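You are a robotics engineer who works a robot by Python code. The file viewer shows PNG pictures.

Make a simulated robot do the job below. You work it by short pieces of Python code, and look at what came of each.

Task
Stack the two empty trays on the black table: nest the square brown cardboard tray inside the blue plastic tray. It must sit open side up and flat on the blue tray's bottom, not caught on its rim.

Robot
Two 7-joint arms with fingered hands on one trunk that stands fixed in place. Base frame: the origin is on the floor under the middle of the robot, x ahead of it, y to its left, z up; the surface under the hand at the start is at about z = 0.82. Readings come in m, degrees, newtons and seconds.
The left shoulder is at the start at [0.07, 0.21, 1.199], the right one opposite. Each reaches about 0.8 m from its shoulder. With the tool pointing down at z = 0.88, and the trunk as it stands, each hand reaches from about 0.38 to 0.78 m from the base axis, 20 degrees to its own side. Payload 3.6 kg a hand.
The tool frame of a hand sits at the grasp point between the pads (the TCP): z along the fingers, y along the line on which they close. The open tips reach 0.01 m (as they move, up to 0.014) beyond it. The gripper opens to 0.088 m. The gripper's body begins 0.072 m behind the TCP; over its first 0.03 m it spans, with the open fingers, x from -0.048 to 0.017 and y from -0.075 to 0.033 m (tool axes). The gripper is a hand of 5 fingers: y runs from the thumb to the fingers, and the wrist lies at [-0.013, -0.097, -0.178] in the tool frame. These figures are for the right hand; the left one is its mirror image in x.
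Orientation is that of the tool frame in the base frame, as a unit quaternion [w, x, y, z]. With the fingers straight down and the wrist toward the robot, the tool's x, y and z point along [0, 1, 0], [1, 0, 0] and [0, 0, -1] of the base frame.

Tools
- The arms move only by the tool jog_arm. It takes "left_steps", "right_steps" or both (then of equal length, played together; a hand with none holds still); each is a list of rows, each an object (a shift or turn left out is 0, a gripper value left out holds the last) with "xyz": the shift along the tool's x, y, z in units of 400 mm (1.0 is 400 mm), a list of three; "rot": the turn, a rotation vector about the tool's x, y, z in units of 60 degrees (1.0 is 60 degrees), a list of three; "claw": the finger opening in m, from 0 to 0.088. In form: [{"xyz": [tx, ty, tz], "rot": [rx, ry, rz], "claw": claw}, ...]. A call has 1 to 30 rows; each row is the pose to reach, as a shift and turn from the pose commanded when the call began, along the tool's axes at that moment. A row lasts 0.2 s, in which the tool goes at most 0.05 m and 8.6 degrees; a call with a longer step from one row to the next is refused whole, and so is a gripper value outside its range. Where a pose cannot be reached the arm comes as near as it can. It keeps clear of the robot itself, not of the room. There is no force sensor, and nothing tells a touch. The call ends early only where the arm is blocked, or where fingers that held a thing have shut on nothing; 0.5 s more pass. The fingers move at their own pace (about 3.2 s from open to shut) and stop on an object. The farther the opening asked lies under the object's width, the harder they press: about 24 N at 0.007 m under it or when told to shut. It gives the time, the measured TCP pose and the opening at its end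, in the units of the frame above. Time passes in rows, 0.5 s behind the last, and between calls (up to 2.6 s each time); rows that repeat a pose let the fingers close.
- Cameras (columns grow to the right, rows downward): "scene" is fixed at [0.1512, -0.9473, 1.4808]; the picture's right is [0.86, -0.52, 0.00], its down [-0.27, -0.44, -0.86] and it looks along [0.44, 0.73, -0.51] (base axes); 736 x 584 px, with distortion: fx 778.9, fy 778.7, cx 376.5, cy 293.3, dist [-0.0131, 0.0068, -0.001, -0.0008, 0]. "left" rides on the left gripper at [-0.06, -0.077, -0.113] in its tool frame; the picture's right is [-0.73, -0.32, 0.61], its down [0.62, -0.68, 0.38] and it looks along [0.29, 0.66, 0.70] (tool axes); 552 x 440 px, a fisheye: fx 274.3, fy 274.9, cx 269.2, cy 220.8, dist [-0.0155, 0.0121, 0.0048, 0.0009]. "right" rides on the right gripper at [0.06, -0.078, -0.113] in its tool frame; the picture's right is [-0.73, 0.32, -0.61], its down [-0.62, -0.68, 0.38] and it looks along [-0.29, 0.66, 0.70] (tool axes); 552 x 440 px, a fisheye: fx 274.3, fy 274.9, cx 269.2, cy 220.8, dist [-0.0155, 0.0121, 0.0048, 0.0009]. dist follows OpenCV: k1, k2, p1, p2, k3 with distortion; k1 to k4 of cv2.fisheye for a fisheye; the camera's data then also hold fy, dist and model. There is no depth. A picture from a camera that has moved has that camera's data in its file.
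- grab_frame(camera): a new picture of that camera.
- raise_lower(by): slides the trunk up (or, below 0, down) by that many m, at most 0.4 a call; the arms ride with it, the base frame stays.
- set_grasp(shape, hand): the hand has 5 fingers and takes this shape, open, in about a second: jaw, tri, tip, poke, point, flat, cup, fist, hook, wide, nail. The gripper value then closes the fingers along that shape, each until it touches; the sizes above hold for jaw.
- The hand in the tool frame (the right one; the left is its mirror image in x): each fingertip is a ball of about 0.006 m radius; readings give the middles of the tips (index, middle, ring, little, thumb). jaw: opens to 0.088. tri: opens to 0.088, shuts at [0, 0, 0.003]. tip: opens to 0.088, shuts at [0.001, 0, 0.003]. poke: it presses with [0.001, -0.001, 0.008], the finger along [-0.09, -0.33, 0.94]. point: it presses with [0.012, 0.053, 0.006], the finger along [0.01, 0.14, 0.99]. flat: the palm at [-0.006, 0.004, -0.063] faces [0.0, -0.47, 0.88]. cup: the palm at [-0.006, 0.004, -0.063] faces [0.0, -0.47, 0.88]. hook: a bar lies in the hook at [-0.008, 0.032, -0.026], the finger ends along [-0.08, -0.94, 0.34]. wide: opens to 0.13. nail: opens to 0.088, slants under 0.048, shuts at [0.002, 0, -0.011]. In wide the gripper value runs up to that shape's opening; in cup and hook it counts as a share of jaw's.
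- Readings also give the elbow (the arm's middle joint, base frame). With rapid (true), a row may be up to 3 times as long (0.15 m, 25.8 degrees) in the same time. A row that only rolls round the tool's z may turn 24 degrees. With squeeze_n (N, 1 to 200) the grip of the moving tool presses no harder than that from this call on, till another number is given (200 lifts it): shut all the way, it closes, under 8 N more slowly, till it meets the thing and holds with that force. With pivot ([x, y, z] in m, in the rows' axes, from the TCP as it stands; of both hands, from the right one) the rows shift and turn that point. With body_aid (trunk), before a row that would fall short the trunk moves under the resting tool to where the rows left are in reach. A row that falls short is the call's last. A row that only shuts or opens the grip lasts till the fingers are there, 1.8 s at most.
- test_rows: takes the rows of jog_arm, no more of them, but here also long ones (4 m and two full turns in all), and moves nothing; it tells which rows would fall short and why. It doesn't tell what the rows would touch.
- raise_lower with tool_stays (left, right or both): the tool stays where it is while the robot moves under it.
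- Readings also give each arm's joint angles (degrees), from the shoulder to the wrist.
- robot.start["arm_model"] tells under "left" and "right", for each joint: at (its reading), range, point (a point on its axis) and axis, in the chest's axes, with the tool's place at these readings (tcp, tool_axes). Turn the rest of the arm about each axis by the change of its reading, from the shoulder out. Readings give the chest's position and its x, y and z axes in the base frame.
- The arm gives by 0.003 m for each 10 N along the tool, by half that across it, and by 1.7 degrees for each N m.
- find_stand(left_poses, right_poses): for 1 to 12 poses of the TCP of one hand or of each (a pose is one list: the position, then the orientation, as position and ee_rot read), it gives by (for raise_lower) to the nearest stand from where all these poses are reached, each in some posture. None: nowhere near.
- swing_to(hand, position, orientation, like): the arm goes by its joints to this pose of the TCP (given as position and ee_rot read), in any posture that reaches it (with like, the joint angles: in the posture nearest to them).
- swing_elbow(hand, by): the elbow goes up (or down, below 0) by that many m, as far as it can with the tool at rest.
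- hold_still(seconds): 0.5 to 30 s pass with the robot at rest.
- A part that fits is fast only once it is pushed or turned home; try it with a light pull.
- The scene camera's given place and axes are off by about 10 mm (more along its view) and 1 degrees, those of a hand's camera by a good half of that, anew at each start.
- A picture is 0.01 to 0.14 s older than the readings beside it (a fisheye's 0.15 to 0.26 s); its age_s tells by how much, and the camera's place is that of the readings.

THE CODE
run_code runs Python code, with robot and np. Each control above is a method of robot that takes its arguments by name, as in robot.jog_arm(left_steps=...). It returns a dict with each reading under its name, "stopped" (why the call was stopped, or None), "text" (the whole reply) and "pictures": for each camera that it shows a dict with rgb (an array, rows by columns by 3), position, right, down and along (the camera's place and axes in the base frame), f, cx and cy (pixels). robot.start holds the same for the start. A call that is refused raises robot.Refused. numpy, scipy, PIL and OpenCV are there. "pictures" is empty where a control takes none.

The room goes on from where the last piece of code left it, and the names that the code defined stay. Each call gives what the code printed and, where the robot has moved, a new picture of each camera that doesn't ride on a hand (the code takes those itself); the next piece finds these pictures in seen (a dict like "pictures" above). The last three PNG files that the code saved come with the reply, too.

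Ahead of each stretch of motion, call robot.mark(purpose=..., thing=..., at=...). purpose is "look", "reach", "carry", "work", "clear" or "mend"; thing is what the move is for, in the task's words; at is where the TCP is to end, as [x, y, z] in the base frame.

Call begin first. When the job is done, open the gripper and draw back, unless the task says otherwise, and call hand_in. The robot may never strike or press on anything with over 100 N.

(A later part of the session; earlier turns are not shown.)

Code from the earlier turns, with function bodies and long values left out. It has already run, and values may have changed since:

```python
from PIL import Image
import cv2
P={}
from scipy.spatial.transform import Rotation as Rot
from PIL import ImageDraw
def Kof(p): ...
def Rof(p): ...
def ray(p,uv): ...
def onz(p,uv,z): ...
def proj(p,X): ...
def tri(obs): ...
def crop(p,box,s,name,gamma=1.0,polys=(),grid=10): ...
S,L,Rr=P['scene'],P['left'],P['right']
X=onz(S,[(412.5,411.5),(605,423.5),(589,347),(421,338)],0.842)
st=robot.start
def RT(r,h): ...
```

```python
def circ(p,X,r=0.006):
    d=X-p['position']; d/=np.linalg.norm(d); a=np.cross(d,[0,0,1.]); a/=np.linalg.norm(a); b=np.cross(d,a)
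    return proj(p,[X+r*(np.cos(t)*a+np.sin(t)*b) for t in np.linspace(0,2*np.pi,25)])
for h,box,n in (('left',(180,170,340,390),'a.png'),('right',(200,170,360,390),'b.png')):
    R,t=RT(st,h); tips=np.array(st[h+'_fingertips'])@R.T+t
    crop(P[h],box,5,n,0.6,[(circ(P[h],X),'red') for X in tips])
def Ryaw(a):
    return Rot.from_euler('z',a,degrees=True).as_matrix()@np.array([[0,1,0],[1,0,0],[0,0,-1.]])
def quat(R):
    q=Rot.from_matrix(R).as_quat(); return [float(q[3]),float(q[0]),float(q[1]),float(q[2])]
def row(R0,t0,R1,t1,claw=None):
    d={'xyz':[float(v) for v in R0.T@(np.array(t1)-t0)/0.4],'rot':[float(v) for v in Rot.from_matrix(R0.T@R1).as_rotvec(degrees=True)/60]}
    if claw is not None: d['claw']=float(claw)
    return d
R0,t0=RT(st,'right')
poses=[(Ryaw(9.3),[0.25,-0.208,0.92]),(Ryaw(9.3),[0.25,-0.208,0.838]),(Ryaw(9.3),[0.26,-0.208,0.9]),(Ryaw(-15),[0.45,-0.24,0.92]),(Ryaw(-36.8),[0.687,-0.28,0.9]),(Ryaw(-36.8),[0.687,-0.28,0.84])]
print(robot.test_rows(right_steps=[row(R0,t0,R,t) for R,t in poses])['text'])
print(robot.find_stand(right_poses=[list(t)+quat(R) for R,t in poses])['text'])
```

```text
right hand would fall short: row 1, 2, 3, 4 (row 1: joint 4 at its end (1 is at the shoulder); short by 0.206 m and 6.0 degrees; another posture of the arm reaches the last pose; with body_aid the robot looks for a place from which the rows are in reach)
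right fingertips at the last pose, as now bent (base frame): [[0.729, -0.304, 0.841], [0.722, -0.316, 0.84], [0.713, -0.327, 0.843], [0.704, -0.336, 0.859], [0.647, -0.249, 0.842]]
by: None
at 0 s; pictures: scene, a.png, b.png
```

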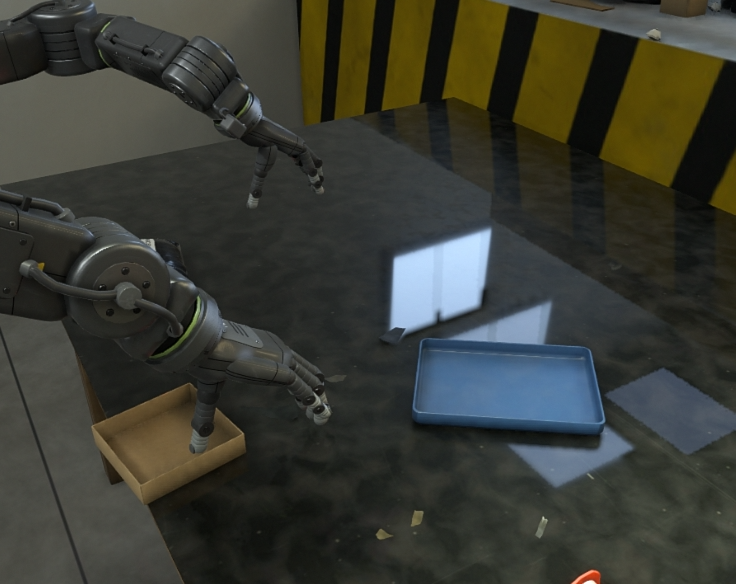

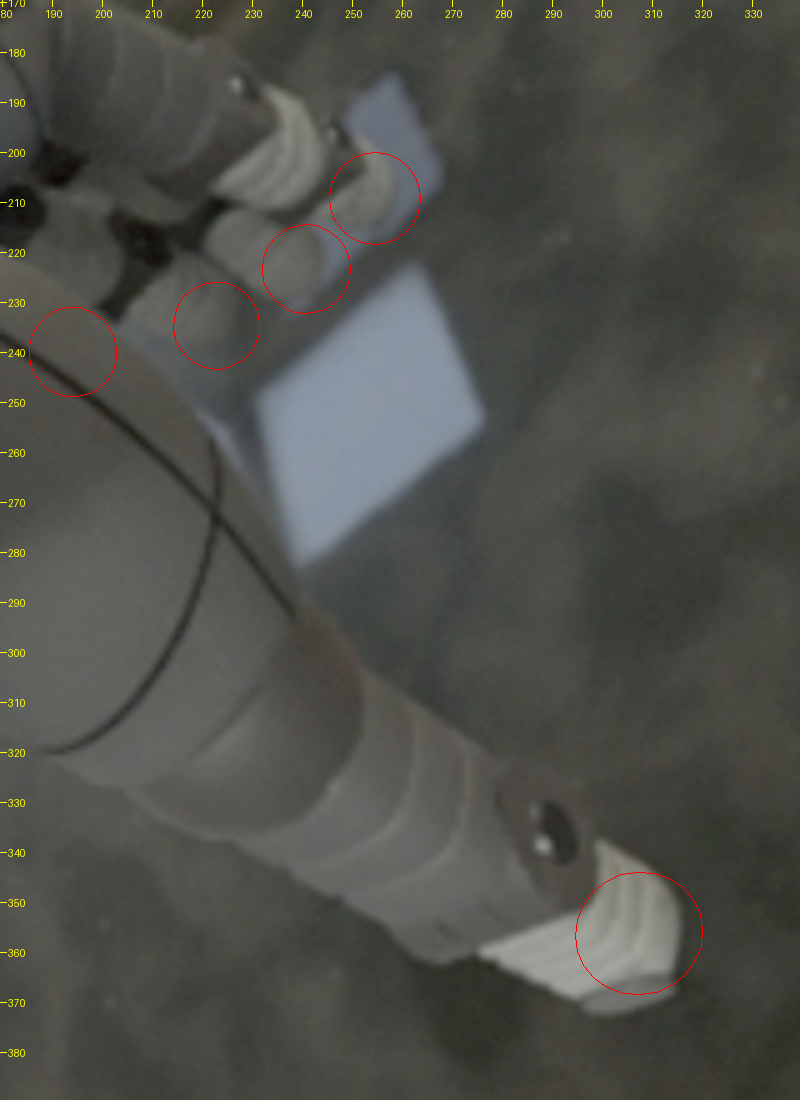

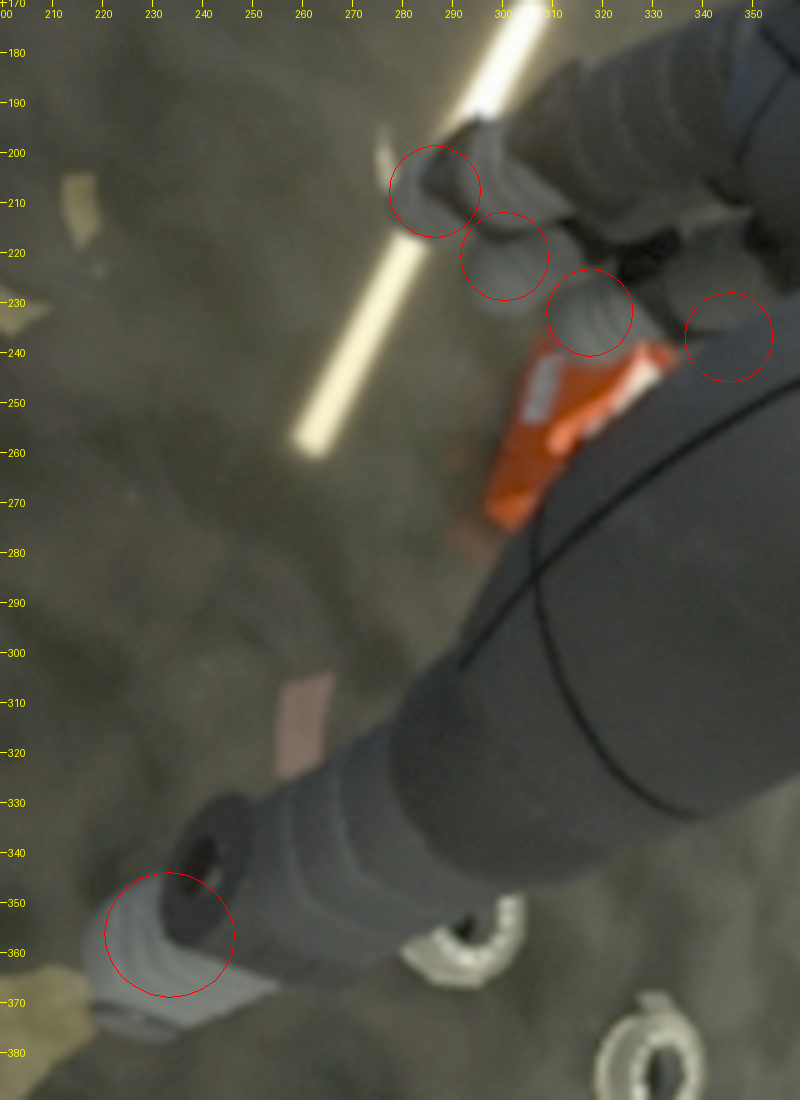

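```python
from scipy.optimize import least_squares
AM=st['arm_model']
def rodr(a,th):
    K=np.array([[0,-a[2],a[1]],[a[2],0,-a[0]],[-a[1],a[0],0]]); return np.eye(3)+np.sin(th)*K+(1-np.cos(th))*K@K
MD={h:dict(at=np.array(m['at']),pt=np.array(m['point']),ax=np.array(m['axis'])/np.linalg.norm(m['axis'],axis=1)[:,None],tcp=np.array(m['tcp']),T=np.array(m['tool_axes']).T,rg=np.array(m['range'])) for h,m in AM.items()}
CH=np.array(st['chest position']); CA=np.array(st['chest axes']).T
def fk(h,q,dz=0):
    m=MD[h]; R=CA.copy(); t=CH+[0,0,dz]; pts=[];axs=[]
    for i in range(7):
        pts.append(R@m['pt'][i]+t); axs.append(R@m['ax'][i])
        Ri=rodr(m['ax'][i],np.radians(q[i]-m['at'][i])); t=t+R@(m['pt'][i]-Ri@m['pt'][i]); R=R@Ri
    return R@m['T'],R@m['tcp']+t,np.array(pts),np.array(axs)
def ik(h,Rg,tg,q0,dz=0,mar=3):
    m=MD[h]; lo=m['rg'][:,0]+mar; hi=m['rg'][:,1]-mar; q=np.clip(np.array(q0,float),lo,hi)
    for it in range(60):
        R,t,pts,axs=fk(h,q,dz)
        e=np.r_[tg-t,0.2*Rot.from_matrix(Rg@R.T).as_rotvec()]
        if np.linalg.norm(e)<2e-4: break
        J=np.r_[np.cross(axs,t-pts).T,0.2*axs.T]
        act=np.ones(7)
        for k in range(3):
            Ja=J*act; dq=np.degrees(Ja.T@np.linalg.solve(Ja@Ja.T+4e-4*np.eye(6),e))
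            bad=((q<=lo+1e-6)&(dq<0))|((q>=hi-1e-6)&(dq>0))
            if not bad.any(): break
            act[bad]=0
        dq*=min(1,15/max(1e-9,np.abs(dq).max()))
        q=np.clip(q+dq,lo,hi)
    return q,np.linalg.norm(e),pts
print(fk('right',st['right_joint angles'])[:3])
cc=np.array([0.317,-0.198]); cy=9.3; bc=np.array([0.742,-0.321]); by=-36.8
def dirv(a): return np.array([np.cos(np.radians(a)),np.sin(np.radians(a))])
def gp(c,yaw,side,tilt,z):
    # side=+1: wall ahead along tool y (thumb inside)
    return Ryaw(yaw)@Rot.from_euler('y',tilt,degrees=True).as_matrix(),np.r_[c+side*0.065*dirv(yaw),z]
import time; t_=time.time()
for h in ('right','left'):
  for k in (-1,0,1):
    for side in (1,-1):
      for tilt in (-40,-20,0,20,40):
        out=[]
        for dz in (-0.1,0,0.1,0.2):
            q,e,pts=ik(h,*gp(cc,cy+90*k,side,tilt,0.838),st[h+'_joint angles'],dz); out.append(round(e*1000))
        out2=[]
        for dz in (-0.15,-0.1,0,0.1):
            q,e,pts=ik(h,*gp(bc-0.02*dirv(by),by+90*k,side,tilt,0.842),st[h+'_joint angles'],dz); out2.append(round(e*1000))
        print(h,'side',side,'tilt',tilt,'pick yaw',cy+90*k,out,'place yaw',round(by+90*k),out2)
print(time.time()-t_)
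```

```text
(array([[-0.0014,  1.    ,  0.0009],
       [ 1.    ,  0.0014,  0.0015],
       [ 0.0015,  0.0009, -1.    ]]), array([ 0.3365, -0.4559,  1.0413]), array([[ 0.0704, -0.1431,  1.1992],
       [ 0.0704, -0.2111,  1.1992],
       [ 0.0377, -0.2803,  1.2503],
       [-0.0153, -0.4577,  1.3628],
       [ 0.0709, -0.4797,  1.3226],
       [ 0.2394, -0.469 ,  1.2191],
       [ 0.2725, -0.4688,  1.1752]]))
right side 1 tilt -40 pick yaw -80.7 [57, 79, 142, 4] place yaw -127 [182, 189, 223, 270]
right side 1 tilt -20 pick yaw -80.7 [25, 28, 2, 0] place yaw -127 [144, 155, 192, 243]
right side 1 tilt 0 pick yaw -80.7 [21, 37, 32, 16] place yaw -127 [114, 127, 67, 93]
right side 1 tilt 20 pick yaw -80.7 [76, 63, 51, 0] place yaw -127 [95, 28, 35, 65]
right side 1 tilt 40 pick yaw -80.7 [63, 0, 0, 0] place yaw -127 [19, 9, 17, 50]
right side -1 tilt -40 pick yaw -80.7 [99, 135, 194, 18] place yaw -127 [244, 253, 284, 328]
right side -1 tilt -20 pick yaw -80.7 [76, 3, 4, 0] place yaw -127 [214, 228, 257, 304]
right side -1 tilt 0 pick yaw -80.7 [75, 63, 63, 45] place yaw -127 [191, 208, 238, 145]
right side -1 tilt 20 pick yaw -80.7 [108, 116, 0, 0] place yaw -127 [172, 76, 94, 118]
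right side -1 tilt 40 pick yaw -80.7 [152, 0, 0, 0] place yaw -127 [49, 56, 77, 109]
right side 1 tilt -40 pick yaw 9.3 [32, 0, 0, 0] place yaw -37 [157, 175, 219, 275]
right side 1 tilt -20 pick yaw 9.3 [18, 7, 0, 0] place yaw -37 [125, 142, 191, 100]
right side 1 tilt 0 pick yaw 9.3 [18, 0, 0, 0] place yaw -37 [97, 116, 170, 77]
right side 1 tilt 20 pick yaw 9.3 [0, 0, 0, 0] place yaw -37 [75, 97, 31, 68]
right side 1 tilt 40 pick yaw 9.3 [0, 0, 0, 0] place yaw -37 [65, 92, 27, 69]
right side -1 tilt -40 pick yaw 9.3 [124, 8, 0, 0] place yaw -37 [116, 131, 176, 53]
right side -1 tilt -20 pick yaw 9.3 [105, 42, 0, 0] place yaw -37 [76, 93, 141, 21]
right side -1 tilt 0 pick yaw 9.3 [105, 47, 0, 0] place yaw -37 [39, 58, 0, 0]
right side -1 tilt 20 pick yaw 9.3 [67, 14, 0, 0] place yaw -37 [6, 31, 0, 0]
right side -1 tilt 40 pick yaw 9.3 [26, 0, 0, 0] place yaw -37 [0, 0, 0, 0]
right side 1 tilt -40 pick yaw 99.3 [48, 0, 0, 0] place yaw 53 [70, 95, 0, 41]
right side 1 tilt -20 pick yaw 99.3 [23, 0, 0, 0] place yaw 53 [83, 105, 29, 68]
right side 1 tilt 0 pick yaw 99.3 [0, 0, 0, 0] place yaw 53 [45, 49, 65, 100]
right side 1 tilt 20 pick yaw 99.3 [0, 0, 0, 0] place yaw 53 [84, 90, 106, 136]
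right side 1 tilt 40 pick yaw 99.3 [0, 0, 0, 0] place yaw 53 [119, 126, 143, 173]
right side -1 tilt -40 pick yaw 99.3 [0, 0, 0, 0] place yaw 53 [0, 0, 0, 0]
right side -1 tilt -20 pick yaw 99.3 [0, 0, 0, 0] place yaw 53 [0, 0, 0, 24]
right side -1 tilt 0 pick yaw 99.3 [0, 0, 0, 0] place yaw 53 [11, 16, 32, 62]
right side -1 tilt 20 pick yaw 99.3 [0, 0, 0, 0] place yaw 53 [53, 58, 76, 104]
right side -1 tilt 40 pick yaw 99.3 [0, 0, 0, 5] place yaw 53 [94, 96, 113, 138]
left side 1 tilt -40 pick yaw -80.7 [0, 0, 13, 55] place yaw -127 [308, 321, 281, 302]
left side 1 tilt -20 pick yaw -80.7 [0, 0, 0, 27] place yaw -127 [226, 289, 298, 318]
left side 1 tilt 0 pick yaw -80.7 [0, 0, 0, 8] place yaw -127 [187, 191, 206, 231]
left side 1 tilt 20 pick yaw -80.7 [0, 0, 0, 3] place yaw -127 [151, 156, 174, 202]
left side 1 tilt 40 pick yaw -80.7 [3, 0, 0, 12] place yaw -127 [119, 126, 148, 180]
left side -1 tilt -40 pick yaw -80.7 [0, 0, 0, 0] place yaw -127 [280, 285, 300, 322]
left side -1 tilt -20 pick yaw -80.7 [0, 0, 0, 0] place yaw -127 [238, 240, 251, 274]
left side -1 tilt 0 pick yaw -80.7 [0, 0, 0, 0] place yaw -127 [208, 208, 218, 237]
left side -1 tilt 20 pick yaw -80.7 [0, 0, 0, 0] place yaw -127 [152, 175, 179, 205]
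left side -1 tilt 40 pick yaw -80.7 [0, 0, 0, 0] place yaw -127 [136, 122, 159, 201]
left side 1 tilt -40 pick yaw 9.3 [0, 0, 0, 0] place yaw -37 [175, 182, 205, 238]
left side 1 tilt -20 pick yaw 9.3 [0, 0, 0, 0] place yaw -37 [173, 180, 201, 232]
left side 1 tilt 0 pick yaw 9.3 [14, 17, 10, 15] place yaw -37 [177, 182, 201, 231]
left side 1 tilt 20 pick yaw 9.3 [58, 62, 58, 59] place yaw -37 [184, 190, 208, 236]
left side 1 tilt 40 pick yaw 9.3 [107, 111, 109, 104] place yaw -37 [193, 198, 218, 246]
left side -1 tilt -40 pick yaw 9.3 [40, 33, 0, 0] place yaw -37 [92, 85, 96, 131]
left side -1 tilt -20 pick yaw 9.3 [36, 37, 23, 0] place yaw -37 [63, 68, 88, 121]
left side -1 tilt 0 pick yaw 9.3 [60, 63, 53, 13] place yaw -37 [68, 72, 89, 120]
left side -1 tilt 20 pick yaw 9.3 [96, 101, 94, 60] place yaw -37 [80, 85, 100, 127]
left side -1 tilt 40 pick yaw 9.3 [140, 145, 143, 110] place yaw -37 [98, 103, 116, 142]
left side 1 tilt -40 pick yaw 99.3 [184, 199, 86, 83] place yaw 53 [111, 117, 139, 172]
left side 1 tilt -20 pick yaw 99.3 [132, 144, 137, 85] place yaw 53 [140, 144, 162, 190]
left side 1 tilt 0 pick yaw 99.3 [82, 91, 87, 73] place yaw 53 [175, 179, 193, 217]
left side 1 tilt 20 pick yaw 99.3 [50, 53, 55, 63] place yaw 53 [216, 218, 230, 251]
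left side 1 tilt 40 pick yaw 99.3 [60, 59, 65, 81] place yaw 53 [257, 260, 270, 289]
left side -1 tilt -40 pick yaw 99.3 [213, 161, 146, 151] place yaw 53 [148, 160, 173, 200]
left side -1 tilt -20 pick yaw 99.3 [172, 172, 154, 141] place yaw 53 [179, 182, 195, 218]
left side -1 tilt 0 pick yaw 99.3 [137, 139, 134, 134] place yaw 53 [209, 214, 225, 244]
left side -1 tilt 20 pick yaw 99.3 [117, 119, 123, 143] place yaw 53 [246, 250, 259, 276]
left side -1 tilt 40 pick yaw 99.3 [119, 122, 132, 154] place yaw 53 [287, 289, 297, 315]
5.293968915939331
at 0 s; pictures: none, as the robot has not moved
```

```python
def pl(R,t): return [float(v) for v in t]+quat(R)
for tilt in (0,10,20,30):
    pk=[gp(cc,cy,-1,tilt,z) for z in (0.838,0.885)]
    pc=[gp(bc-0.01*dirv(by),by,-1,tilt,z) for z in (0.842,0.89)]
    print(tilt,[robot.find_stand(right_poses=[pl(*p) for p in ps])['text'] for ps in (pk[:1],pk,pc,pk+pc)])
    for dz in (0.08,0.12,0.16):
        q=st['right_joint angles']
        for p in (pk[1],pk[0],pc[1],pc[0]):
            q,e,pts=ik('right',*p,q,dz); print('   ',dz,np.round(q),round(e,4),pts[3])
for tilt in (0,-10,-20):
    pk=[gp(cc,cy+90,-1,tilt,z) for z in (0.838,0.885)]
    pc=[gp(bc-0.01*dirv(by),by,-1,tilt,z) for z in (0.842,0.89)]
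    print('rightwall',tilt,[robot.find_stand(right_poses=[pl(*p) for p in ps])['text'] for ps in (pk[:1],pk,pc,pk+pc)])
for tilt in (0,15,30):
    pk=[gp(cc,cy,1,tilt,z) for z in (0.838,0.885)]
    pc=[gp(bc-0.035*dirv(by),by,1,tilt,z) for z in (0.842,0.89)]
    print('farwall',tilt,[robot.find_stand(right_poses=[pl(*p) for p in ps])['text'] for ps in (pk[:1],pk,pc,pk+pc)])
```

```text
0 ['by: 0.1', 'by: 0.1', 'by: -0.1', 'by: None']
    0.08 [  44.   73. -114.  141.  -19.  -62.   97.] 0.0188 [ 0.14   -0.4975  1.1895]
    0.08 [  41.   68. -115.  136.  -22.  -64.  100.] 0.0 [ 0.1509 -0.4868  1.1677]
    0.08 [ 69.  26. -92.  49.  43. -57.  81.] 0.0001 [ 0.3395 -0.3184  1.1745]
    0.08 [ 64.  19. -92.  36.  43. -49.  79.] 0.0002 [ 0.3399 -0.284   1.149 ]
    0.12 [  40.   69. -113.  137.  -21.  -65.   98.] 0.0 [ 0.1473 -0.489   1.2107]
    0.12 [  37.   64. -114.  127.  -25.  -62.  104.] 0.0 [ 0.1564 -0.475   1.1857]
    0.12 [ 65.  21. -92.  39.  43. -51.  79.] 0.0002 [ 0.3398 -0.2915  1.1935]
    0.12 [ 60.   7. -90.  11.  47. -37.  69.] 0.0043 [ 0.3376 -0.2201  1.1662]
    0.16 [  41.   64. -118.  129.  -24.  -63.  105.] 0.0 [ 0.1644 -0.4755  1.232 ]
    0.16 [  38.   58. -118.  119.  -28.  -60.  110.] 0.0 [ 0.172  -0.4585  1.2064]
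    0.16 [ 61.   7. -95.  11.  52. -38.  69.] 0.001 [ 0.3397 -0.2199  1.2099]
    0.16 [  62.   10. -130.   20.   72.  -31.   86.] 0.0259 [ 0.3203 -0.2094  1.1792]
10 ['by: 0.1', 'by: 0.1', 'by: -0.1', 'by: None']
    0.08 [  49.   80. -118.  141.  -21.  -48.  104.] 0.0072 [ 0.1214 -0.5085  1.2172]
    0.08 [  45.   73. -119.  134.  -26.  -50.  110.] 0.0 [ 0.1409 -0.4974  1.1899]
    0.08 [  72.   31. -102.   57.   47.  -46.   92.] 0.0 [ 0.332  -0.347   1.1897]
    0.08 [  67.   26. -102.   45.   46.  -40.   91.] 0.0001 [ 0.3335 -0.3192  1.1611]
    0.12 [  51.   73. -124.  135.  -26.  -51.  111.] 0.0 [ 0.1461 -0.4981  1.2367]
    0.12 [  46.   67. -124.  125.  -31.  -50.  118.] 0.0 [ 0.163  -0.4832  1.2083]
    0.12 [  71.   26. -110.   48.   51.  -39.   95.] 0.0001 [ 0.3389 -0.3218  1.2165]
    0.12 [  64.   17. -109.   29.   56.  -31.   87.] 0.0001 [ 0.3357 -0.2766  1.1771]
    0.16 [  47.   68. -124.  127.  -31.  -50.  117.] 0.0 [ 0.1619 -0.4853  1.2528]
    0.16 [  43.   61. -124.  116.  -35.  -49.  124.] 0.0001 [ 0.1737 -0.4677  1.2237]
    0.16 [  66.   19. -113.   33.   56.  -32.   91.] 0.0002 [ 0.3385 -0.2864  1.2276]
    0.16 [  57.    9. -109.   11.   64.  -23.   78.] 0.0133 [ 0.3235 -0.2323  1.1849]
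20 ['by: 0.1', 'by: 0.1', 'by: -0.2', 'by: -0.4']
    0.08 [  66.   83. -135.  139.  -27.  -36.  117.] 0.0002 [ 0.1154 -0.5129  1.237 ]
    0.08 [  60.   74. -135.  130.  -38.  -39.  129.] 0.0001 [ 0.1502 -0.5004  1.2095]
    0.08 [  84.   31. -130.   61.   50.  -28.  117.] 0.0001 [ 0.3411 -0.3502  1.2316]
    0.08 [  76.   26. -129.   51.   49.  -23.  118.] 0.0001 [ 0.3425 -0.3271  1.1932]
    0.12 [  57.   76. -131.  131.  -36.  -37.  126.] 0.0 [ 0.1395 -0.5037  1.2519]
    0.12 [  51.   69. -129.  121.  -43.  -39.  136.] 0.0001 [ 0.1619 -0.4884  1.2212]
    0.12 [  77.   27. -129.   53.   48.  -24.  118.] 0.0001 [ 0.3426 -0.3316  1.24  ]
    0.12 [  69.   20. -130.   37.   55.  -17.  113.] 0.0001 [ 0.3388 -0.2966  1.1947]
    0.16 [  45.   71. -121.  123.  -41.  -37.  131.] 0.0 [ 0.1459 -0.4936  1.2624]
    0.16 [  40.   64. -120.  112.  -48.  -37.  139.] 0.0002 [ 0.1589 -0.4767  1.2308]
    0.16 [  69.   22. -126.   40.   51.  -20.  113.] 0.0001 [ 0.3379 -0.3068  1.2402]
    0.16 [  57.   11. -118.   11.   81.  -12.   76.] 0.0075 [ 0.318  -0.2438  1.179 ]
30 ['by: 0.0', 'by: 0.1', 'by: -0.2', 'by: -0.4']
    0.08 [ 20.  87. -88. 134. 142.  21. -50.] 0.0001 [ 0.0878 -0.5156  1.2356]
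    0.08 [ 17.  80. -88. 124. 132.  21. -42.] 0.0001 [ 0.0963 -0.5075  1.1992]
    0.08 [  84.   31. -144.   58.  161.    9.   19.] 0.028 [ 0.3392 -0.353   1.2294]
    0.08 [  77.   25. -144.   47.  161.    9.   22.] 0.0179 [ 0.3415 -0.3272  1.1904]
    0.12 [  29.   80. -100.  126.  131.   22.  -39.] 0.0001 [ 0.1045 -0.5088  1.2479]
    0.12 [ 25.  73. -99. 116. 120.  23. -30.] 0.0002 [ 0.115  -0.497   1.2135]
    0.12 [  78.   26. -144.   49.  161.    9.   21.] 0.0196 [ 0.3416 -0.332   1.2375]
    0.12 [  68.   20. -144.   34.  161.    6.   25.] 0.0084 [ 0.3357 -0.2977  1.1889]
    0.16 [  27.   74. -101.  117.  121.   23.  -30.] 0.0001 [ 0.1156 -0.4989  1.2592]
    0.16 [  23.   67. -100.  107.  111.   23.  -20.] 0.0001 [ 0.1226 -0.4834  1.225 ]
    0.16 [  70.   21. -144.   37.  161.    6.   24.] 0.0105 [ 0.3378 -0.3046  1.2382]
    0.16 [  55.   12. -130.   11.  155.   -2.   20.] 0.0064 [ 0.3106 -0.2545  1.1714]
rightwall 0 ['by: 0.0', 'by: 0.0', 'by: -0.1', 'by: -0.1']
rightwall -10 ['by: 0.0', 'by: 0.0', 'by: -0.1', 'by: -0.1']
rightwall -20 ['by: 0.0', 'by: 0.0', 'by: -0.2', 'by: -0.2']
farwall 0 ['by: 0.0', 'by: 0.0', 'by: None', 'by: None']
farwall 15 ['by: 0.0', 'by: 0.0', 'by: None', 'by: None']
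farwall 30 ['by: 0.0', 'by: 0.0', 'by: None', 'by: None']
at 0 s; pictures: scene
```

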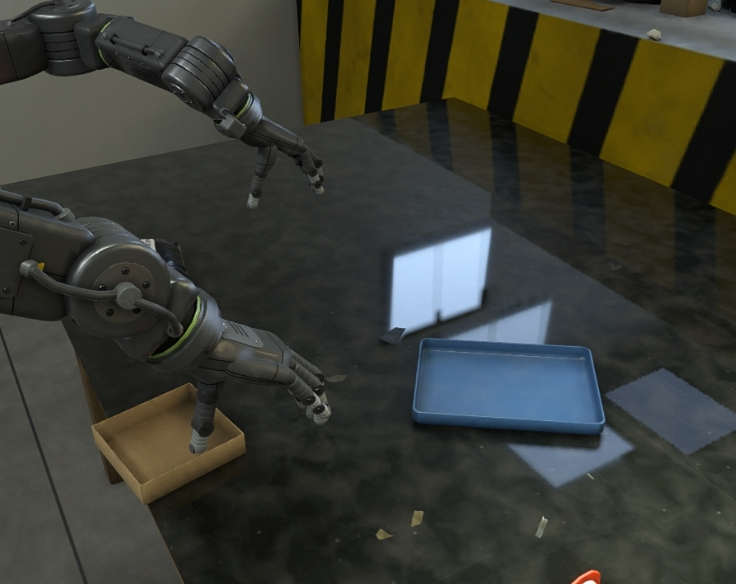

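```python
def Rt(yaw,tilt): return Ryaw(yaw)@Rot.from_euler('y',tilt,degrees=True).as_matrix()
def whole(tilt,shift):
    g=cc-0.065*dirv(cy); p=bc-(0.065+shift)*dirv(by)
    return g,p
for tilt in (10,15):
  for dz in (0.08,0.1,0.12):
    g,p=whole(tilt,0.012)
    ps=[]
    a=t0+[0,0,dz]; b=np.r_[g,0.88]
    for s in np.linspace(0,1,9)[1:]: ps.append((Rt(cy*s,tilt*s),a+(b-a)*s))
    ps+= [(Rt(cy,tilt),np.r_[g,0.838]),(Rt(cy,tilt),np.r_[g,0.86])]
    for s in np.linspace(0,1,13)[1:]: ps.append((Rt(cy+(by-cy)*s,tilt),np.r_[g+(p-g)*s,0.89]))
    ps+=[(Rt(by,tilt),np.r_[p,0.86]),(Rt(by,tilt),np.r_[p,0.838])]
    print(tilt,dz,robot.test_rows(right_steps=[row(R0,t0,R,t-[0,0,dz]) for R,t in ps])['text'])
# bundle adjustment of camera poses
def corr(p,x):
    q=dict(p); R=Rof(p); R2=R@Rot.from_rotvec(x[3:]).as_matrix()
    q['position']=p['position']+R@x[:3]; q['right'],q['down'],q['along']=R2.T; return q
def tipsw(r,h):
    R,t=RT(r,h); return np.array(r[h+'_fingertips'])@R.T+t
tl,tr=tipsw(st,'left'),tipsw(st,'right')
known=[('scene',S,tr[4],(198.5,445.5),1.5),('scene',S,tl[4],(252.3,203.5),1.2),('scene',S,tl[0],(319,189.5),1.2),('scene',S,tr[2],(320,417.5),1.5),('scene',S,tr[1],(312.5,412),1.5),('scene',S,tr[0],(303,402.5),2),
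 ('right',Rr,tr[0],(286.5,209.5),2),('right',Rr,tr[1],(301,223.5),1.5),('right',Rr,tr[2],(318.5,233.5),1.5),('right',Rr,tr[4],(230,359),3),
 ('left',L,tl[0],(250,207),2),('left',L,tl[1],(235.5,221.5),1.5),('left',L,tl[2],(218,231.5),2),('left',L,tl[4],(303,355),3)]
marks=[[('scene',S,(417,518)),('right',Rr,(215.5,211))],[('scene',S,(383,534)),('right',Rr,(201.5,231.5))],[('scene',S,(335.5,378.3)),('right',Rr,(110,88.5)),('left',L,(476.5,246))]]
cardobs=[('scene',S,(-1,-1,1),(140.3,484.6)),('scene',S,(1,-1,1),(242.8,433)),('scene',S,(1,1,1),(189,383)),('scene',S,(-1,1,1),(91.8,426)),('scene',S,(-1,-1,0),(144.5,504)),('scene',S,(1,-1,0),(245,451.5)),('right',Rr,(1,-1,1),(62,162.5)),('right',Rr,(1,-1,0),(62.5,176))]
blueobs=[]
for sg,a,b,c in (((-1,-1),(412.5,411.5),(184,120.5),(528,146)),((1,-1),(605,423.5),(282,128),(479,41)),((1,1),(589,347),(255,75),(395,60.5)),((-1,1),(421,338),(166,57.5),(409,162))):
    blueobs+=[('scene',S,sg,a),('right',Rr,sg,b),('left',L,sg,c)]
def boxpt(c,yaw,w,l,sg): return c+sg[0]*w/2*dirv(yaw)+sg[1]*l/2*dirv(yaw+90)
ci={'scene':0,'left':6,'right':12}
def res(x):
    r=[]
    for n,i in ci.items():
        s=1 if n=='scene' else .6
        r+=list(x[i:i+3]/(0.007*s))+list(x[i+3:i+6]/(0.012*s))
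    C=lambda n,p:corr(p,x[ci[n]:ci[n]+6])
    zt=x[18]; r.append((zt-0.82)/0.005)
    for n,p,X,uv,s in known: r+=list((proj(C(n,p),X)[0]-uv)/s)
    for n,p,sg,uv in cardobs: r+=list((proj(C(n,p),np.r_[boxpt(x[19:21],x[21],x[22],x[23],sg),zt+sg[2]*x[24]])[0]-uv)/0.8)
    for n,p,sg,uv in blueobs: r+=list((proj(C(n,p),np.r_[boxpt(x[25:27],x[27],x[28],x[29],sg),zt+x[30]])[0]-uv)/0.8)
    for k,m in enumerate(marks):
        for n,p,uv in m: r+=list((proj(C(n,p),np.r_[x[31+2*k:33+2*k],zt])[0]-uv)/0.8)
    return np.array(r)
x0=np.r_[np.zeros(18),0.82,cc,cy,.133,.131,.03,bc,by,.24,.167,.022,.508,-.447,.464,-.446,.556,-.175]
o=least_squares(res,x0,x_scale='jac'); xb=o.x; sd=np.sqrt(np.diag(np.linalg.inv(o.jac.T@o.jac)))
print(o.cost,xb[:18].reshape(3,6),'\ntable',xb[18],sd[18],'\ncard',xb[19:25],sd[19:25],'\nblue',xb[25:31],sd[25:31])
```

```text
10 0.08 right hand would fall short: row 4, 5, 6, 7, 8, 9, 10, 11 (row 4: joint 4 at its end (1 is at the shoulder); short by 0.04 m and 1.0 degrees; another posture of the arm reaches the last pose; with body_aid the robot looks for a place from which the rows are in reach)
right fingertips at the last pose, as now bent (base frame): [[0.723, -0.298, 0.76], [0.716, -0.31, 0.757], [0.707, -0.321, 0.757], [0.696, -0.333, 0.771], [0.641, -0.243, 0.76]]
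10 0.1 right hand would fall short: row 4, 5, 6, 7, 8 (row 4: joint 4 at its end (1 is at the shoulder); short by 0.033 m and 1.0 degrees; another posture of the arm reaches the last pose; with body_aid the robot looks for a place from which the rows are in reach)
right fingertips at the last pose, as now bent (base frame): [[0.723, -0.298, 0.74], [0.716, -0.31, 0.737], [0.707, -0.321, 0.737], [0.696, -0.333, 0.751], [0.641, -0.243, 0.74]]
10 0.12 right hand would fall short: row 4, 5 (row 4: joint 4 at its end (1 is at the shoulder); short by 0.013 m and 0.0 degrees; another posture of the arm reaches the last pose; with body_aid the robot looks for a place from which the rows are in reach)
right fingertips at the last pose, as now bent (base frame): [[0.723, -0.298, 0.72], [0.716, -0.31, 0.717], [0.707, -0.321, 0.717], [0.696, -0.333, 0.731], [0.641, -0.243, 0.72]]
15 0.08 right hand would fall short: row 4, 5, 6, 7, 8 (row 4: joint 4 at its end (1 is at the shoulder); short by 0.023 m and 1.0 degrees; another posture of the arm reaches the last pose; with body_aid the robot looks for a place from which the rows are in reach)
right fingertips at the last pose, as now bent (base frame): [[0.723, -0.298, 0.761], [0.716, -0.31, 0.756], [0.707, -0.321, 0.755], [0.696, -0.333, 0.767], [0.641, -0.243, 0.76]]
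15 0.1 right hand would fall short: row 5 (row 5: joint 4 at its end (1 is at the shoulder); short by 0.048 m and 2.0 degrees; another posture of the arm reaches the last pose; with body_aid the robot looks for a place from which the rows are in reach)
right fingertips at the last pose, as now bent (base frame): [[0.723, -0.298, 0.741], [0.716, -0.31, 0.736], [0.707, -0.321, 0.735], [0.696, -0.333, 0.747], [0.641, -0.243, 0.74]]
15 0.12 every row is in reach
right fingertips at the last pose, as now bent (base frame): [[0.723, -0.298, 0.721], [0.716, -0.31, 0.716], [0.707, -0.321, 0.715], [0.696, -0.333, 0.727], [0.641, -0.243, 0.72]]
9.840552856310742 [[ 0.0113  0.0068  0.0082  0.0052 -0.0032  0.0052]
 [ 0.0031  0.0021  0.0028  0.0036 -0.0027 -0.0053]
 [-0.0002 -0.0021  0.0015 -0.0066  0.0016 -0.0067]] 
table 0.8196922966532536 0.0016790647632414564 
card [ 0.318  -0.1959  9.2902  0.1328  0.1311  0.0301] [0.001  0.0021 0.3575 0.001  0.0017 0.0011] 
blue [  0.7413  -0.3209 -37.5077   0.2375   0.1669   0.0217] [0.0022 0.0013 0.2453 0.0014 0.0011 0.0013]
at 0 s; pictures: scene
```

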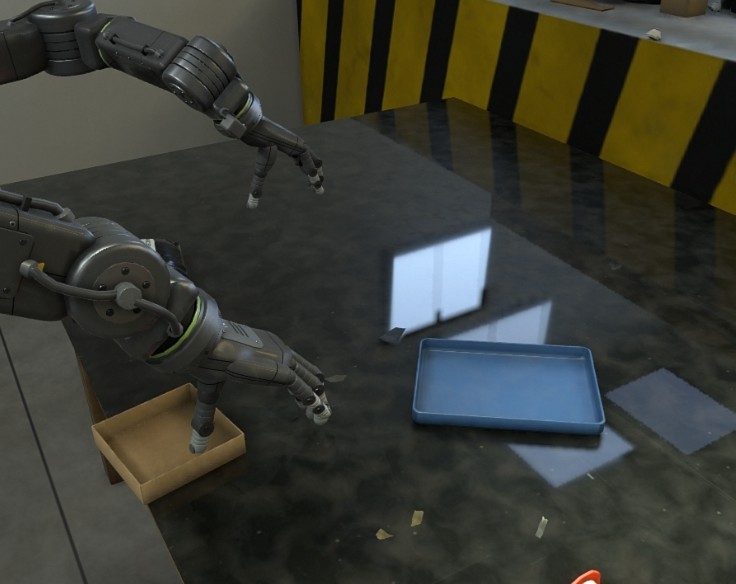

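```python
from scipy.spatial.transform import Slerp
cc=xb[19:21].copy(); cy=xb[21]; bc=xb[25:27].copy(); by=xb[27]; TILT=15
g=cc-0.0662*dirv(cy)
def show(r,h='right'):
    print({k:r[k] for k in ('stopped','time',h+'_position',h+'_ee_rot',h+'_opening',h+'_fingertips',h+'_joint angles',h+'_elbow','chest position')})
def bez(P_,s):
    P_=[np.array(p,float) for p in P_]
    while len(P_)>1: P_=[a+(b-a)*s for a,b in zip(P_[:-1],P_[1:])]
    return P_[0]
def ease(n): 
    u=np.linspace(0,1,n+1)[1:]; return 0.5-0.5*np.cos(np.pi*u)
def slerp(Ra,Rb,s): return Ra@Rot.from_rotvec(Rot.from_matrix(Ra.T@Rb).as_rotvec()*s).as_matrix()
robot.mark(purpose='reach',thing='square brown cardboard tray',at=[float(g[0]),float(g[1]),0.838])
r=robot.raise_lower(by=0.12,tool_stays='right'); show(r)
R0,t0=RT(r,'right'); Rg=Rt(cy,TILT); pre=np.r_[g,0.885]
rows=[row(R0,t0,slerp(R0,Rg,s),bez([t0,np.r_[g+[0.02,-0.06],0.915],pre],s),0.04) for s in ease(14)]
tt=robot.test_rows(right_steps=rows)['text']; print(tt)
if 'every row' in tt:
    r=robot.jog_arm(right_steps=rows); show(r)
    r1=r
    H1=robot.grab_frame(camera='right')['pictures']['right']; S1=robot.grab_frame(camera='scene')['pictures']['scene']
    def boxlines(p,c,yaw,w,l,z0,z1,col):
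        out=[]
        cs=[boxpt(c,yaw,w,l,sg) for sg in ((-1,-1),(1,-1),(1,1),(-1,1),(-1,-1))]
        for z in (z0,z1):
            out.append((proj(p,[np.r_[a+(b-a)*s,z] for a,b in zip(cs[:-1],cs[1:]) for s in np.linspace(0,1,15)]),col))
        return out
    Hc=corr(H1,xb[12:18])
    crop(H1,(0,0,552,440),2,'a.png',0.7,boxlines(Hc,cc,cy,xb[22],xb[23],0.82,0.85,'lime')+[(circ(Hc,X),'red') for X in tipsw(r,'right')],grid=50)
```

```text
{'stopped': None, 'time': 2.4, 'right_position': [0.3377, -0.4565, 1.0384], 'right_ee_rot': [-0.002, 0.707, 0.707, 0.0], 'right_opening': 0.0877, 'right_fingertips': [[0.0054, 0.0494, 0.0016], [-0.0088, 0.0506, 0.0029], [-0.023, 0.0505, -0.0002], [-0.0353, 0.0485, -0.0157], [0.0001, -0.0506, 0.0008]], 'right_joint angles': [36.7, 114.3, -74.5, 125.8, 53.3, -17.2, 44.5], 'right_elbow': [0.0178, -0.5016, 1.4064], 'chest position': [0.0017, -0.0022, 1.3191]}
every row is in reach
right fingertips at the last pose, as now bent (base frame): [[0.3, -0.193, 0.886], [0.303, -0.206, 0.881], [0.305, -0.22, 0.88], [0.306, -0.237, 0.893], [0.203, -0.214, 0.885]]
{'stopped': None, 'time': 6.6, 'right_position': [0.2527, -0.2063, 0.885], 'right_ee_rot': [-0.098, 0.643, 0.755, 0.084], 'right_opening': 0.0393, 'right_fingertips': [[0.0053, 0.0262, 0.0037], [-0.0087, 0.027, 0.0033], [-0.0223, 0.0257, 0.0007], [-0.0359, 0.0291, -0.0099], [0.0003, -0.0267, 0.0021]], 'right_joint angles': [48.6, 75.8, -121.7, 133.9, -29.1, -44.1, 115.0], 'right_elbow': [0.1358, -0.5003, 1.2452], 'chest position': [0.002, -0.0017, 1.3192]}
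at 7 s; pictures: scene, a.png
```

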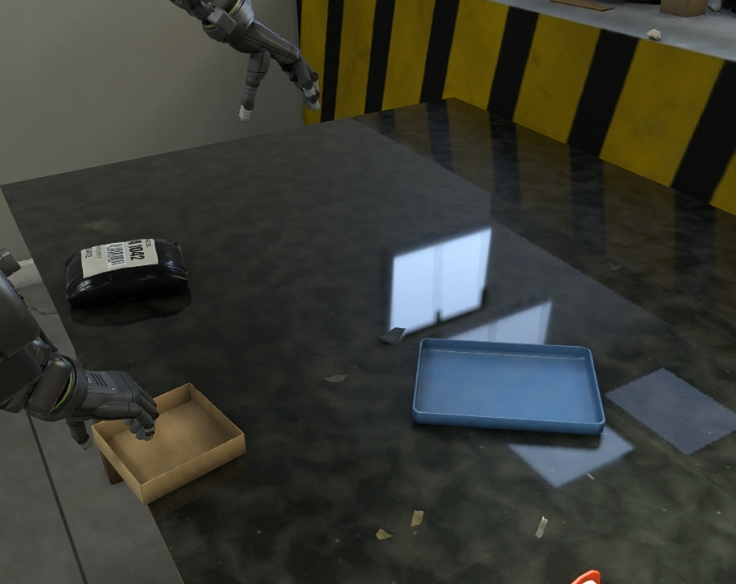

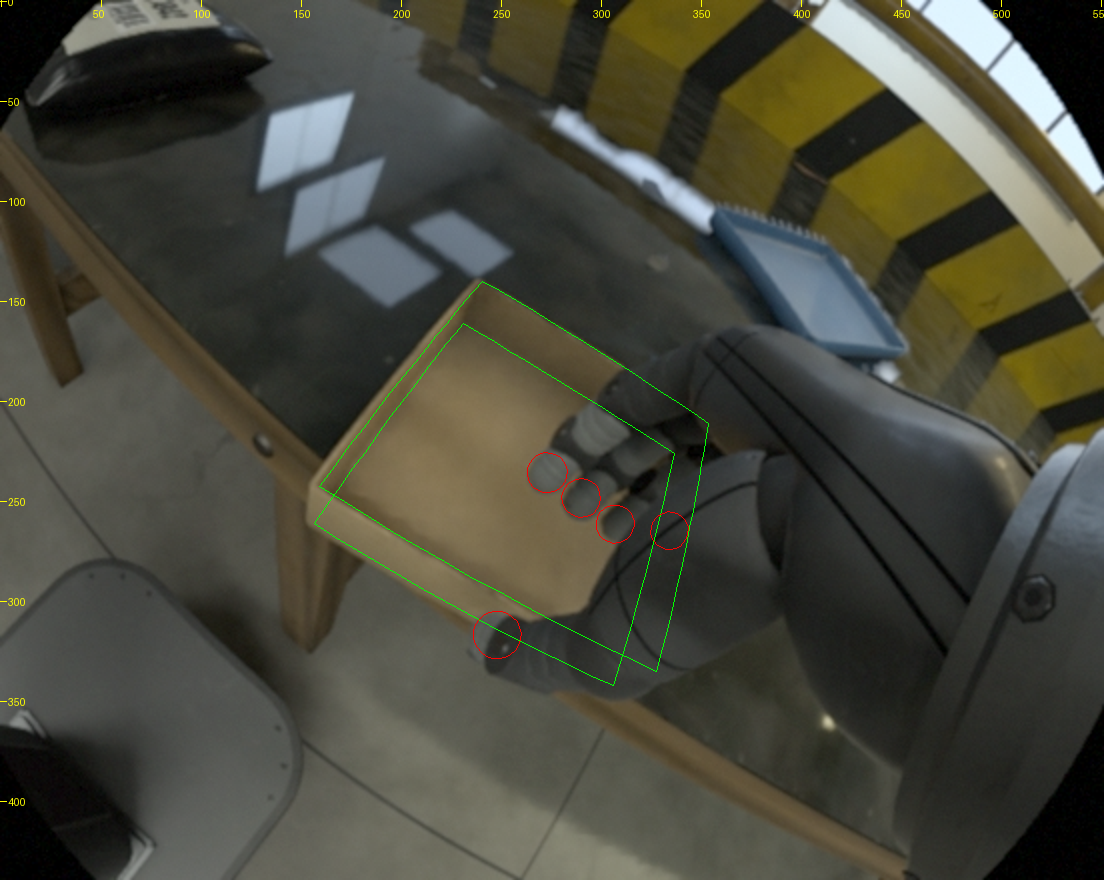

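```python
crop(H1,(140,125,330,340),6,'a.png',0.7)
crop(H1,(340,90,470,195),8,'b.png',0.7)
Sc=corr(S1,xb[:6])
crop(S1,(50,370,260,515),6,'c.png',0.7,[(circ(Sc,X),'red') for X in tipsw(r,'right')])
```

```text
at 7 s; pictures: a.png, b.png, c.png
```

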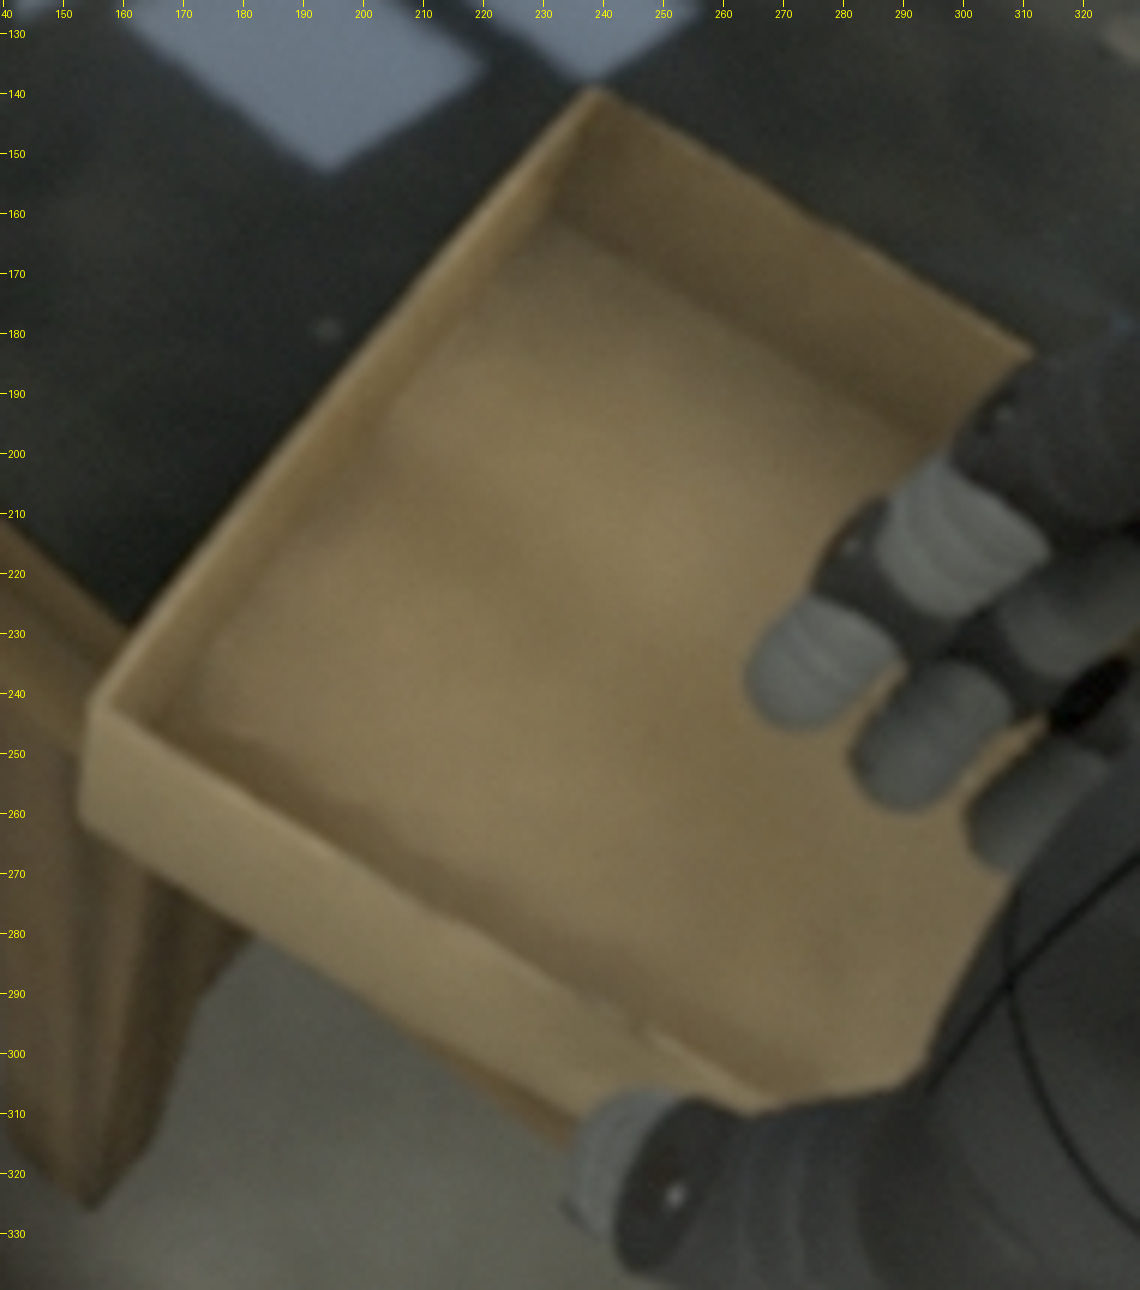

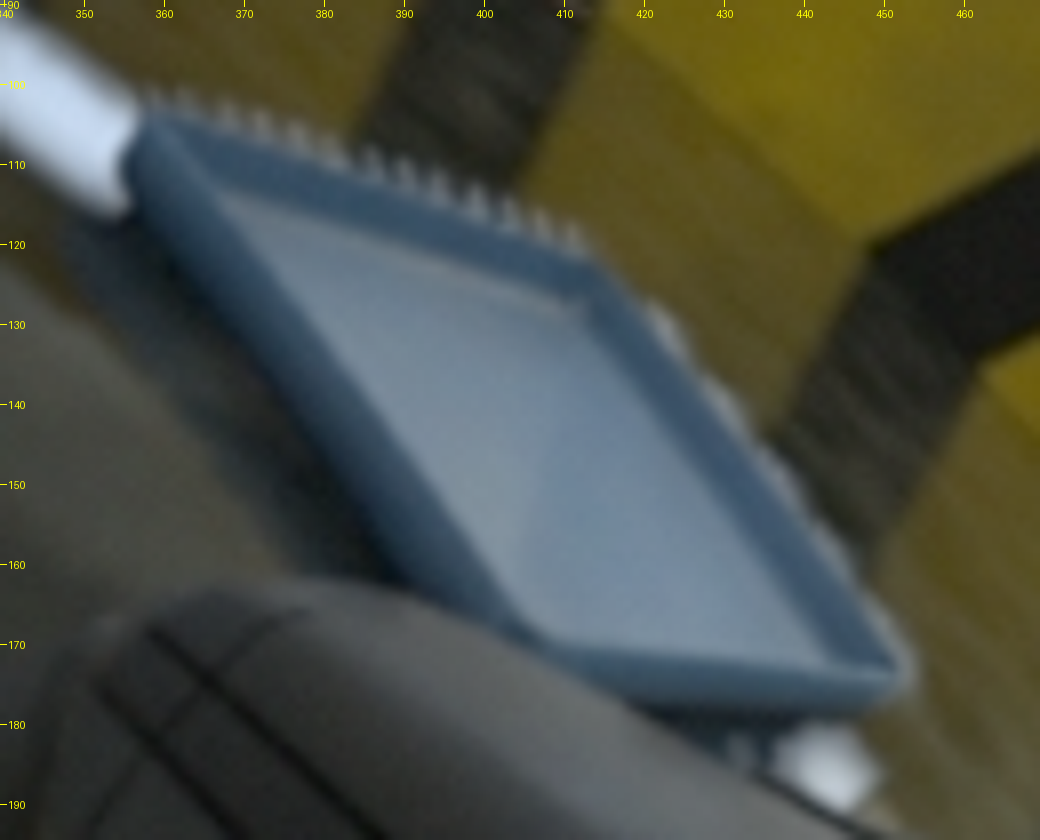

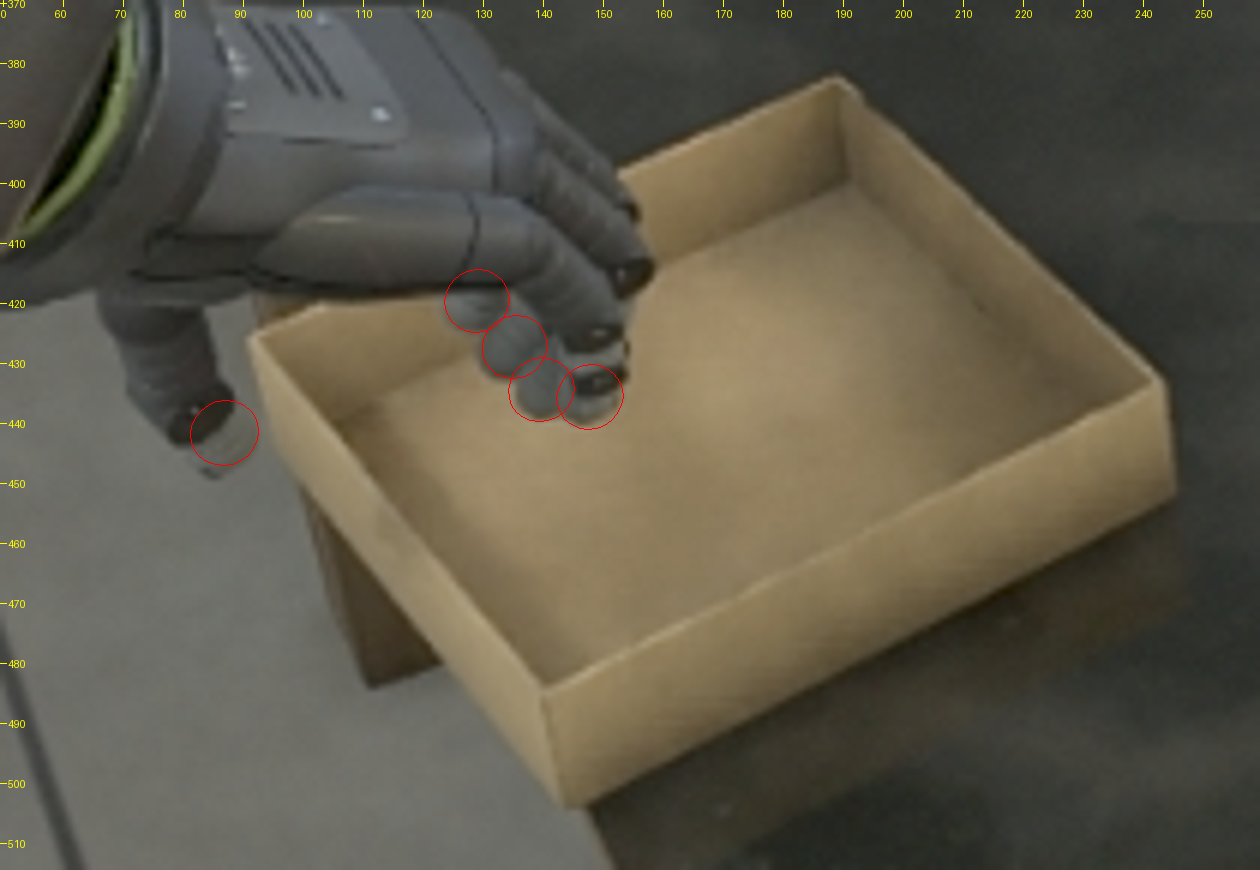

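```python
t1=tipsw(r1,'right')
known+=[('right',H1,t1[0],(273,236.5),1),('right',H1,t1[1],(290.5,250.3),1),('right',H1,t1[2],(309,261),1.5),('scene',S1,t1[0],(128.5,419.5),1),('scene',S1,t1[1],(135,427.5),1),('scene',S1,t1[2],(140,434.2),1),('scene',S1,t1[3],(147,435),1)]
cardobs+=[('right',H1,(-1,1,1),(156.3,241.5)),('right',H1,(1,1,1),(238.5,140)),('right',H1,(-1,1,0),(154,261))]
blueobs+=[('right',H1,(-1,1),(357,102)),('right',H1,(1,1),(414,121)),('right',H1,(1,-1),(454.5,174.5)),('right',H1,(-1,-1),(407,170))]
o=least_squares(res,xb,x_scale='jac'); xb=o.x; sd=np.sqrt(np.diag(np.linalg.inv(o.jac.T@o.jac)))
print(o.cost,xb[:18].reshape(3,6),'\ntable',xb[18],sd[18],'\ncard',xb[19:25],sd[19:25],'\nblue',xb[25:31],sd[25:31])
Hc=corr(H1,xb[12:18])
W=onz(Hc,[(156.3,241.5),(190,264.5),(220,280.5),(250,298.5),(265,308)],xb[18]+xb[24]); print(W,(W[:,:2]-xb[19:21])@dirv(xb[21]))
cc=xb[19:21].copy(); cy=xb[21]; bc=xb[25:27].copy(); by=xb[27]
g2=cc-xb[22]/2*dirv(cy)+0.002*dirv(cy+90); print(g,g2)
assert np.linalg.norm(g2-g)<0.008 and abs(xb[18]-0.82)<0.003
g=g2; zg=xb[18]+0.0185
R0,t0=RT(r,'right'); Rg=Rt(cy,TILT); tg=np.r_[g,zg]
robot.mark(purpose='reach',thing='square brown cardboard tray',at=[float(v) for v in tg])
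rows=[row(R0,t0,slerp(R0,Rg,s),t0+(tg-t0)*s,0.025) for s in ease(5)]+[row(R0,t0,Rg,tg,0.0)]*2
r=robot.jog_arm(right_steps=rows,squeeze_n=18); show(r); r2=r
H2=robot.grab_frame(camera='right')['pictures']['right']; S2=robot.grab_frame(camera='scene')['pictures']['scene']
Hc=corr(H2,xb[12:18]); Sc=corr(S2,xb[:6])
crop(H2,(60,60,420,380),3,'a.png',0.7,boxlines(Hc,cc,cy,xb[22],xb[23],xb[18],xb[18]+xb[24],'lime')+[(circ(Hc,X),'red') for X in tipsw(r,'right')],grid=20)
crop(S2,(50,370,260,515),6,'c.png',0.7,boxlines(Sc,cc,cy,xb[22],xb[23],xb[18],xb[18]+xb[24],'lime'))
```

```text
18.033084063437524 [[ 0.0116  0.0072  0.0089  0.0053 -0.0035  0.0056]
 [ 0.0031  0.0021  0.0031  0.0032 -0.0035 -0.0041]
 [ 0.0005 -0.0025  0.0028 -0.0073 -0.0027 -0.0054]] 
table 0.81848646539003 0.0010873888362751285 
card [ 0.3184 -0.1941  9.2489  0.133   0.1323  0.0297] [0.0006 0.0007 0.2083 0.0007 0.0008 0.0008] 
blue [  0.7413  -0.3205 -37.479    0.2373   0.1678   0.0222] [0.0015 0.0012 0.2043 0.0011 0.0009 0.0011]
[[ 0.2425 -0.1392  0.8482]
 [ 0.2456 -0.1658  0.8482]
 [ 0.25   -0.1871  0.8482]
 [ 0.2528 -0.2095  0.8482]
 [ 0.2537 -0.2213  0.8482]] [-0.0661 -0.0674 -0.0664 -0.0672 -0.0682]
[ 0.2527 -0.2066] [ 0.2525 -0.2028]
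{'stopped': None, 'time': 10.0, 'right_position': [0.2519, -0.2022, 0.8383], 'right_ee_rot': [-0.1, 0.642, 0.756, 0.085], 'right_opening': 0.0001, 'right_fingertips': [[0.0024, 0.003, 0.0027], [-0.0086, 0.0025, 0.0029], [-0.0217, -0.0002, -0.0004], [-0.035, -0.0007, -0.0107], [0.0012, -0.0069, 0.0005]], 'right_joint angles': [45.3, 68.0, -122.9, 124.4, -35.3, -44.9, 123.4], 'right_elbow': [0.1553, -0.4875, 1.209], 'chest position': [0.0027, -0.0011, 1.3183]}
at 10 s; pictures: scene, a.png, c.png
```

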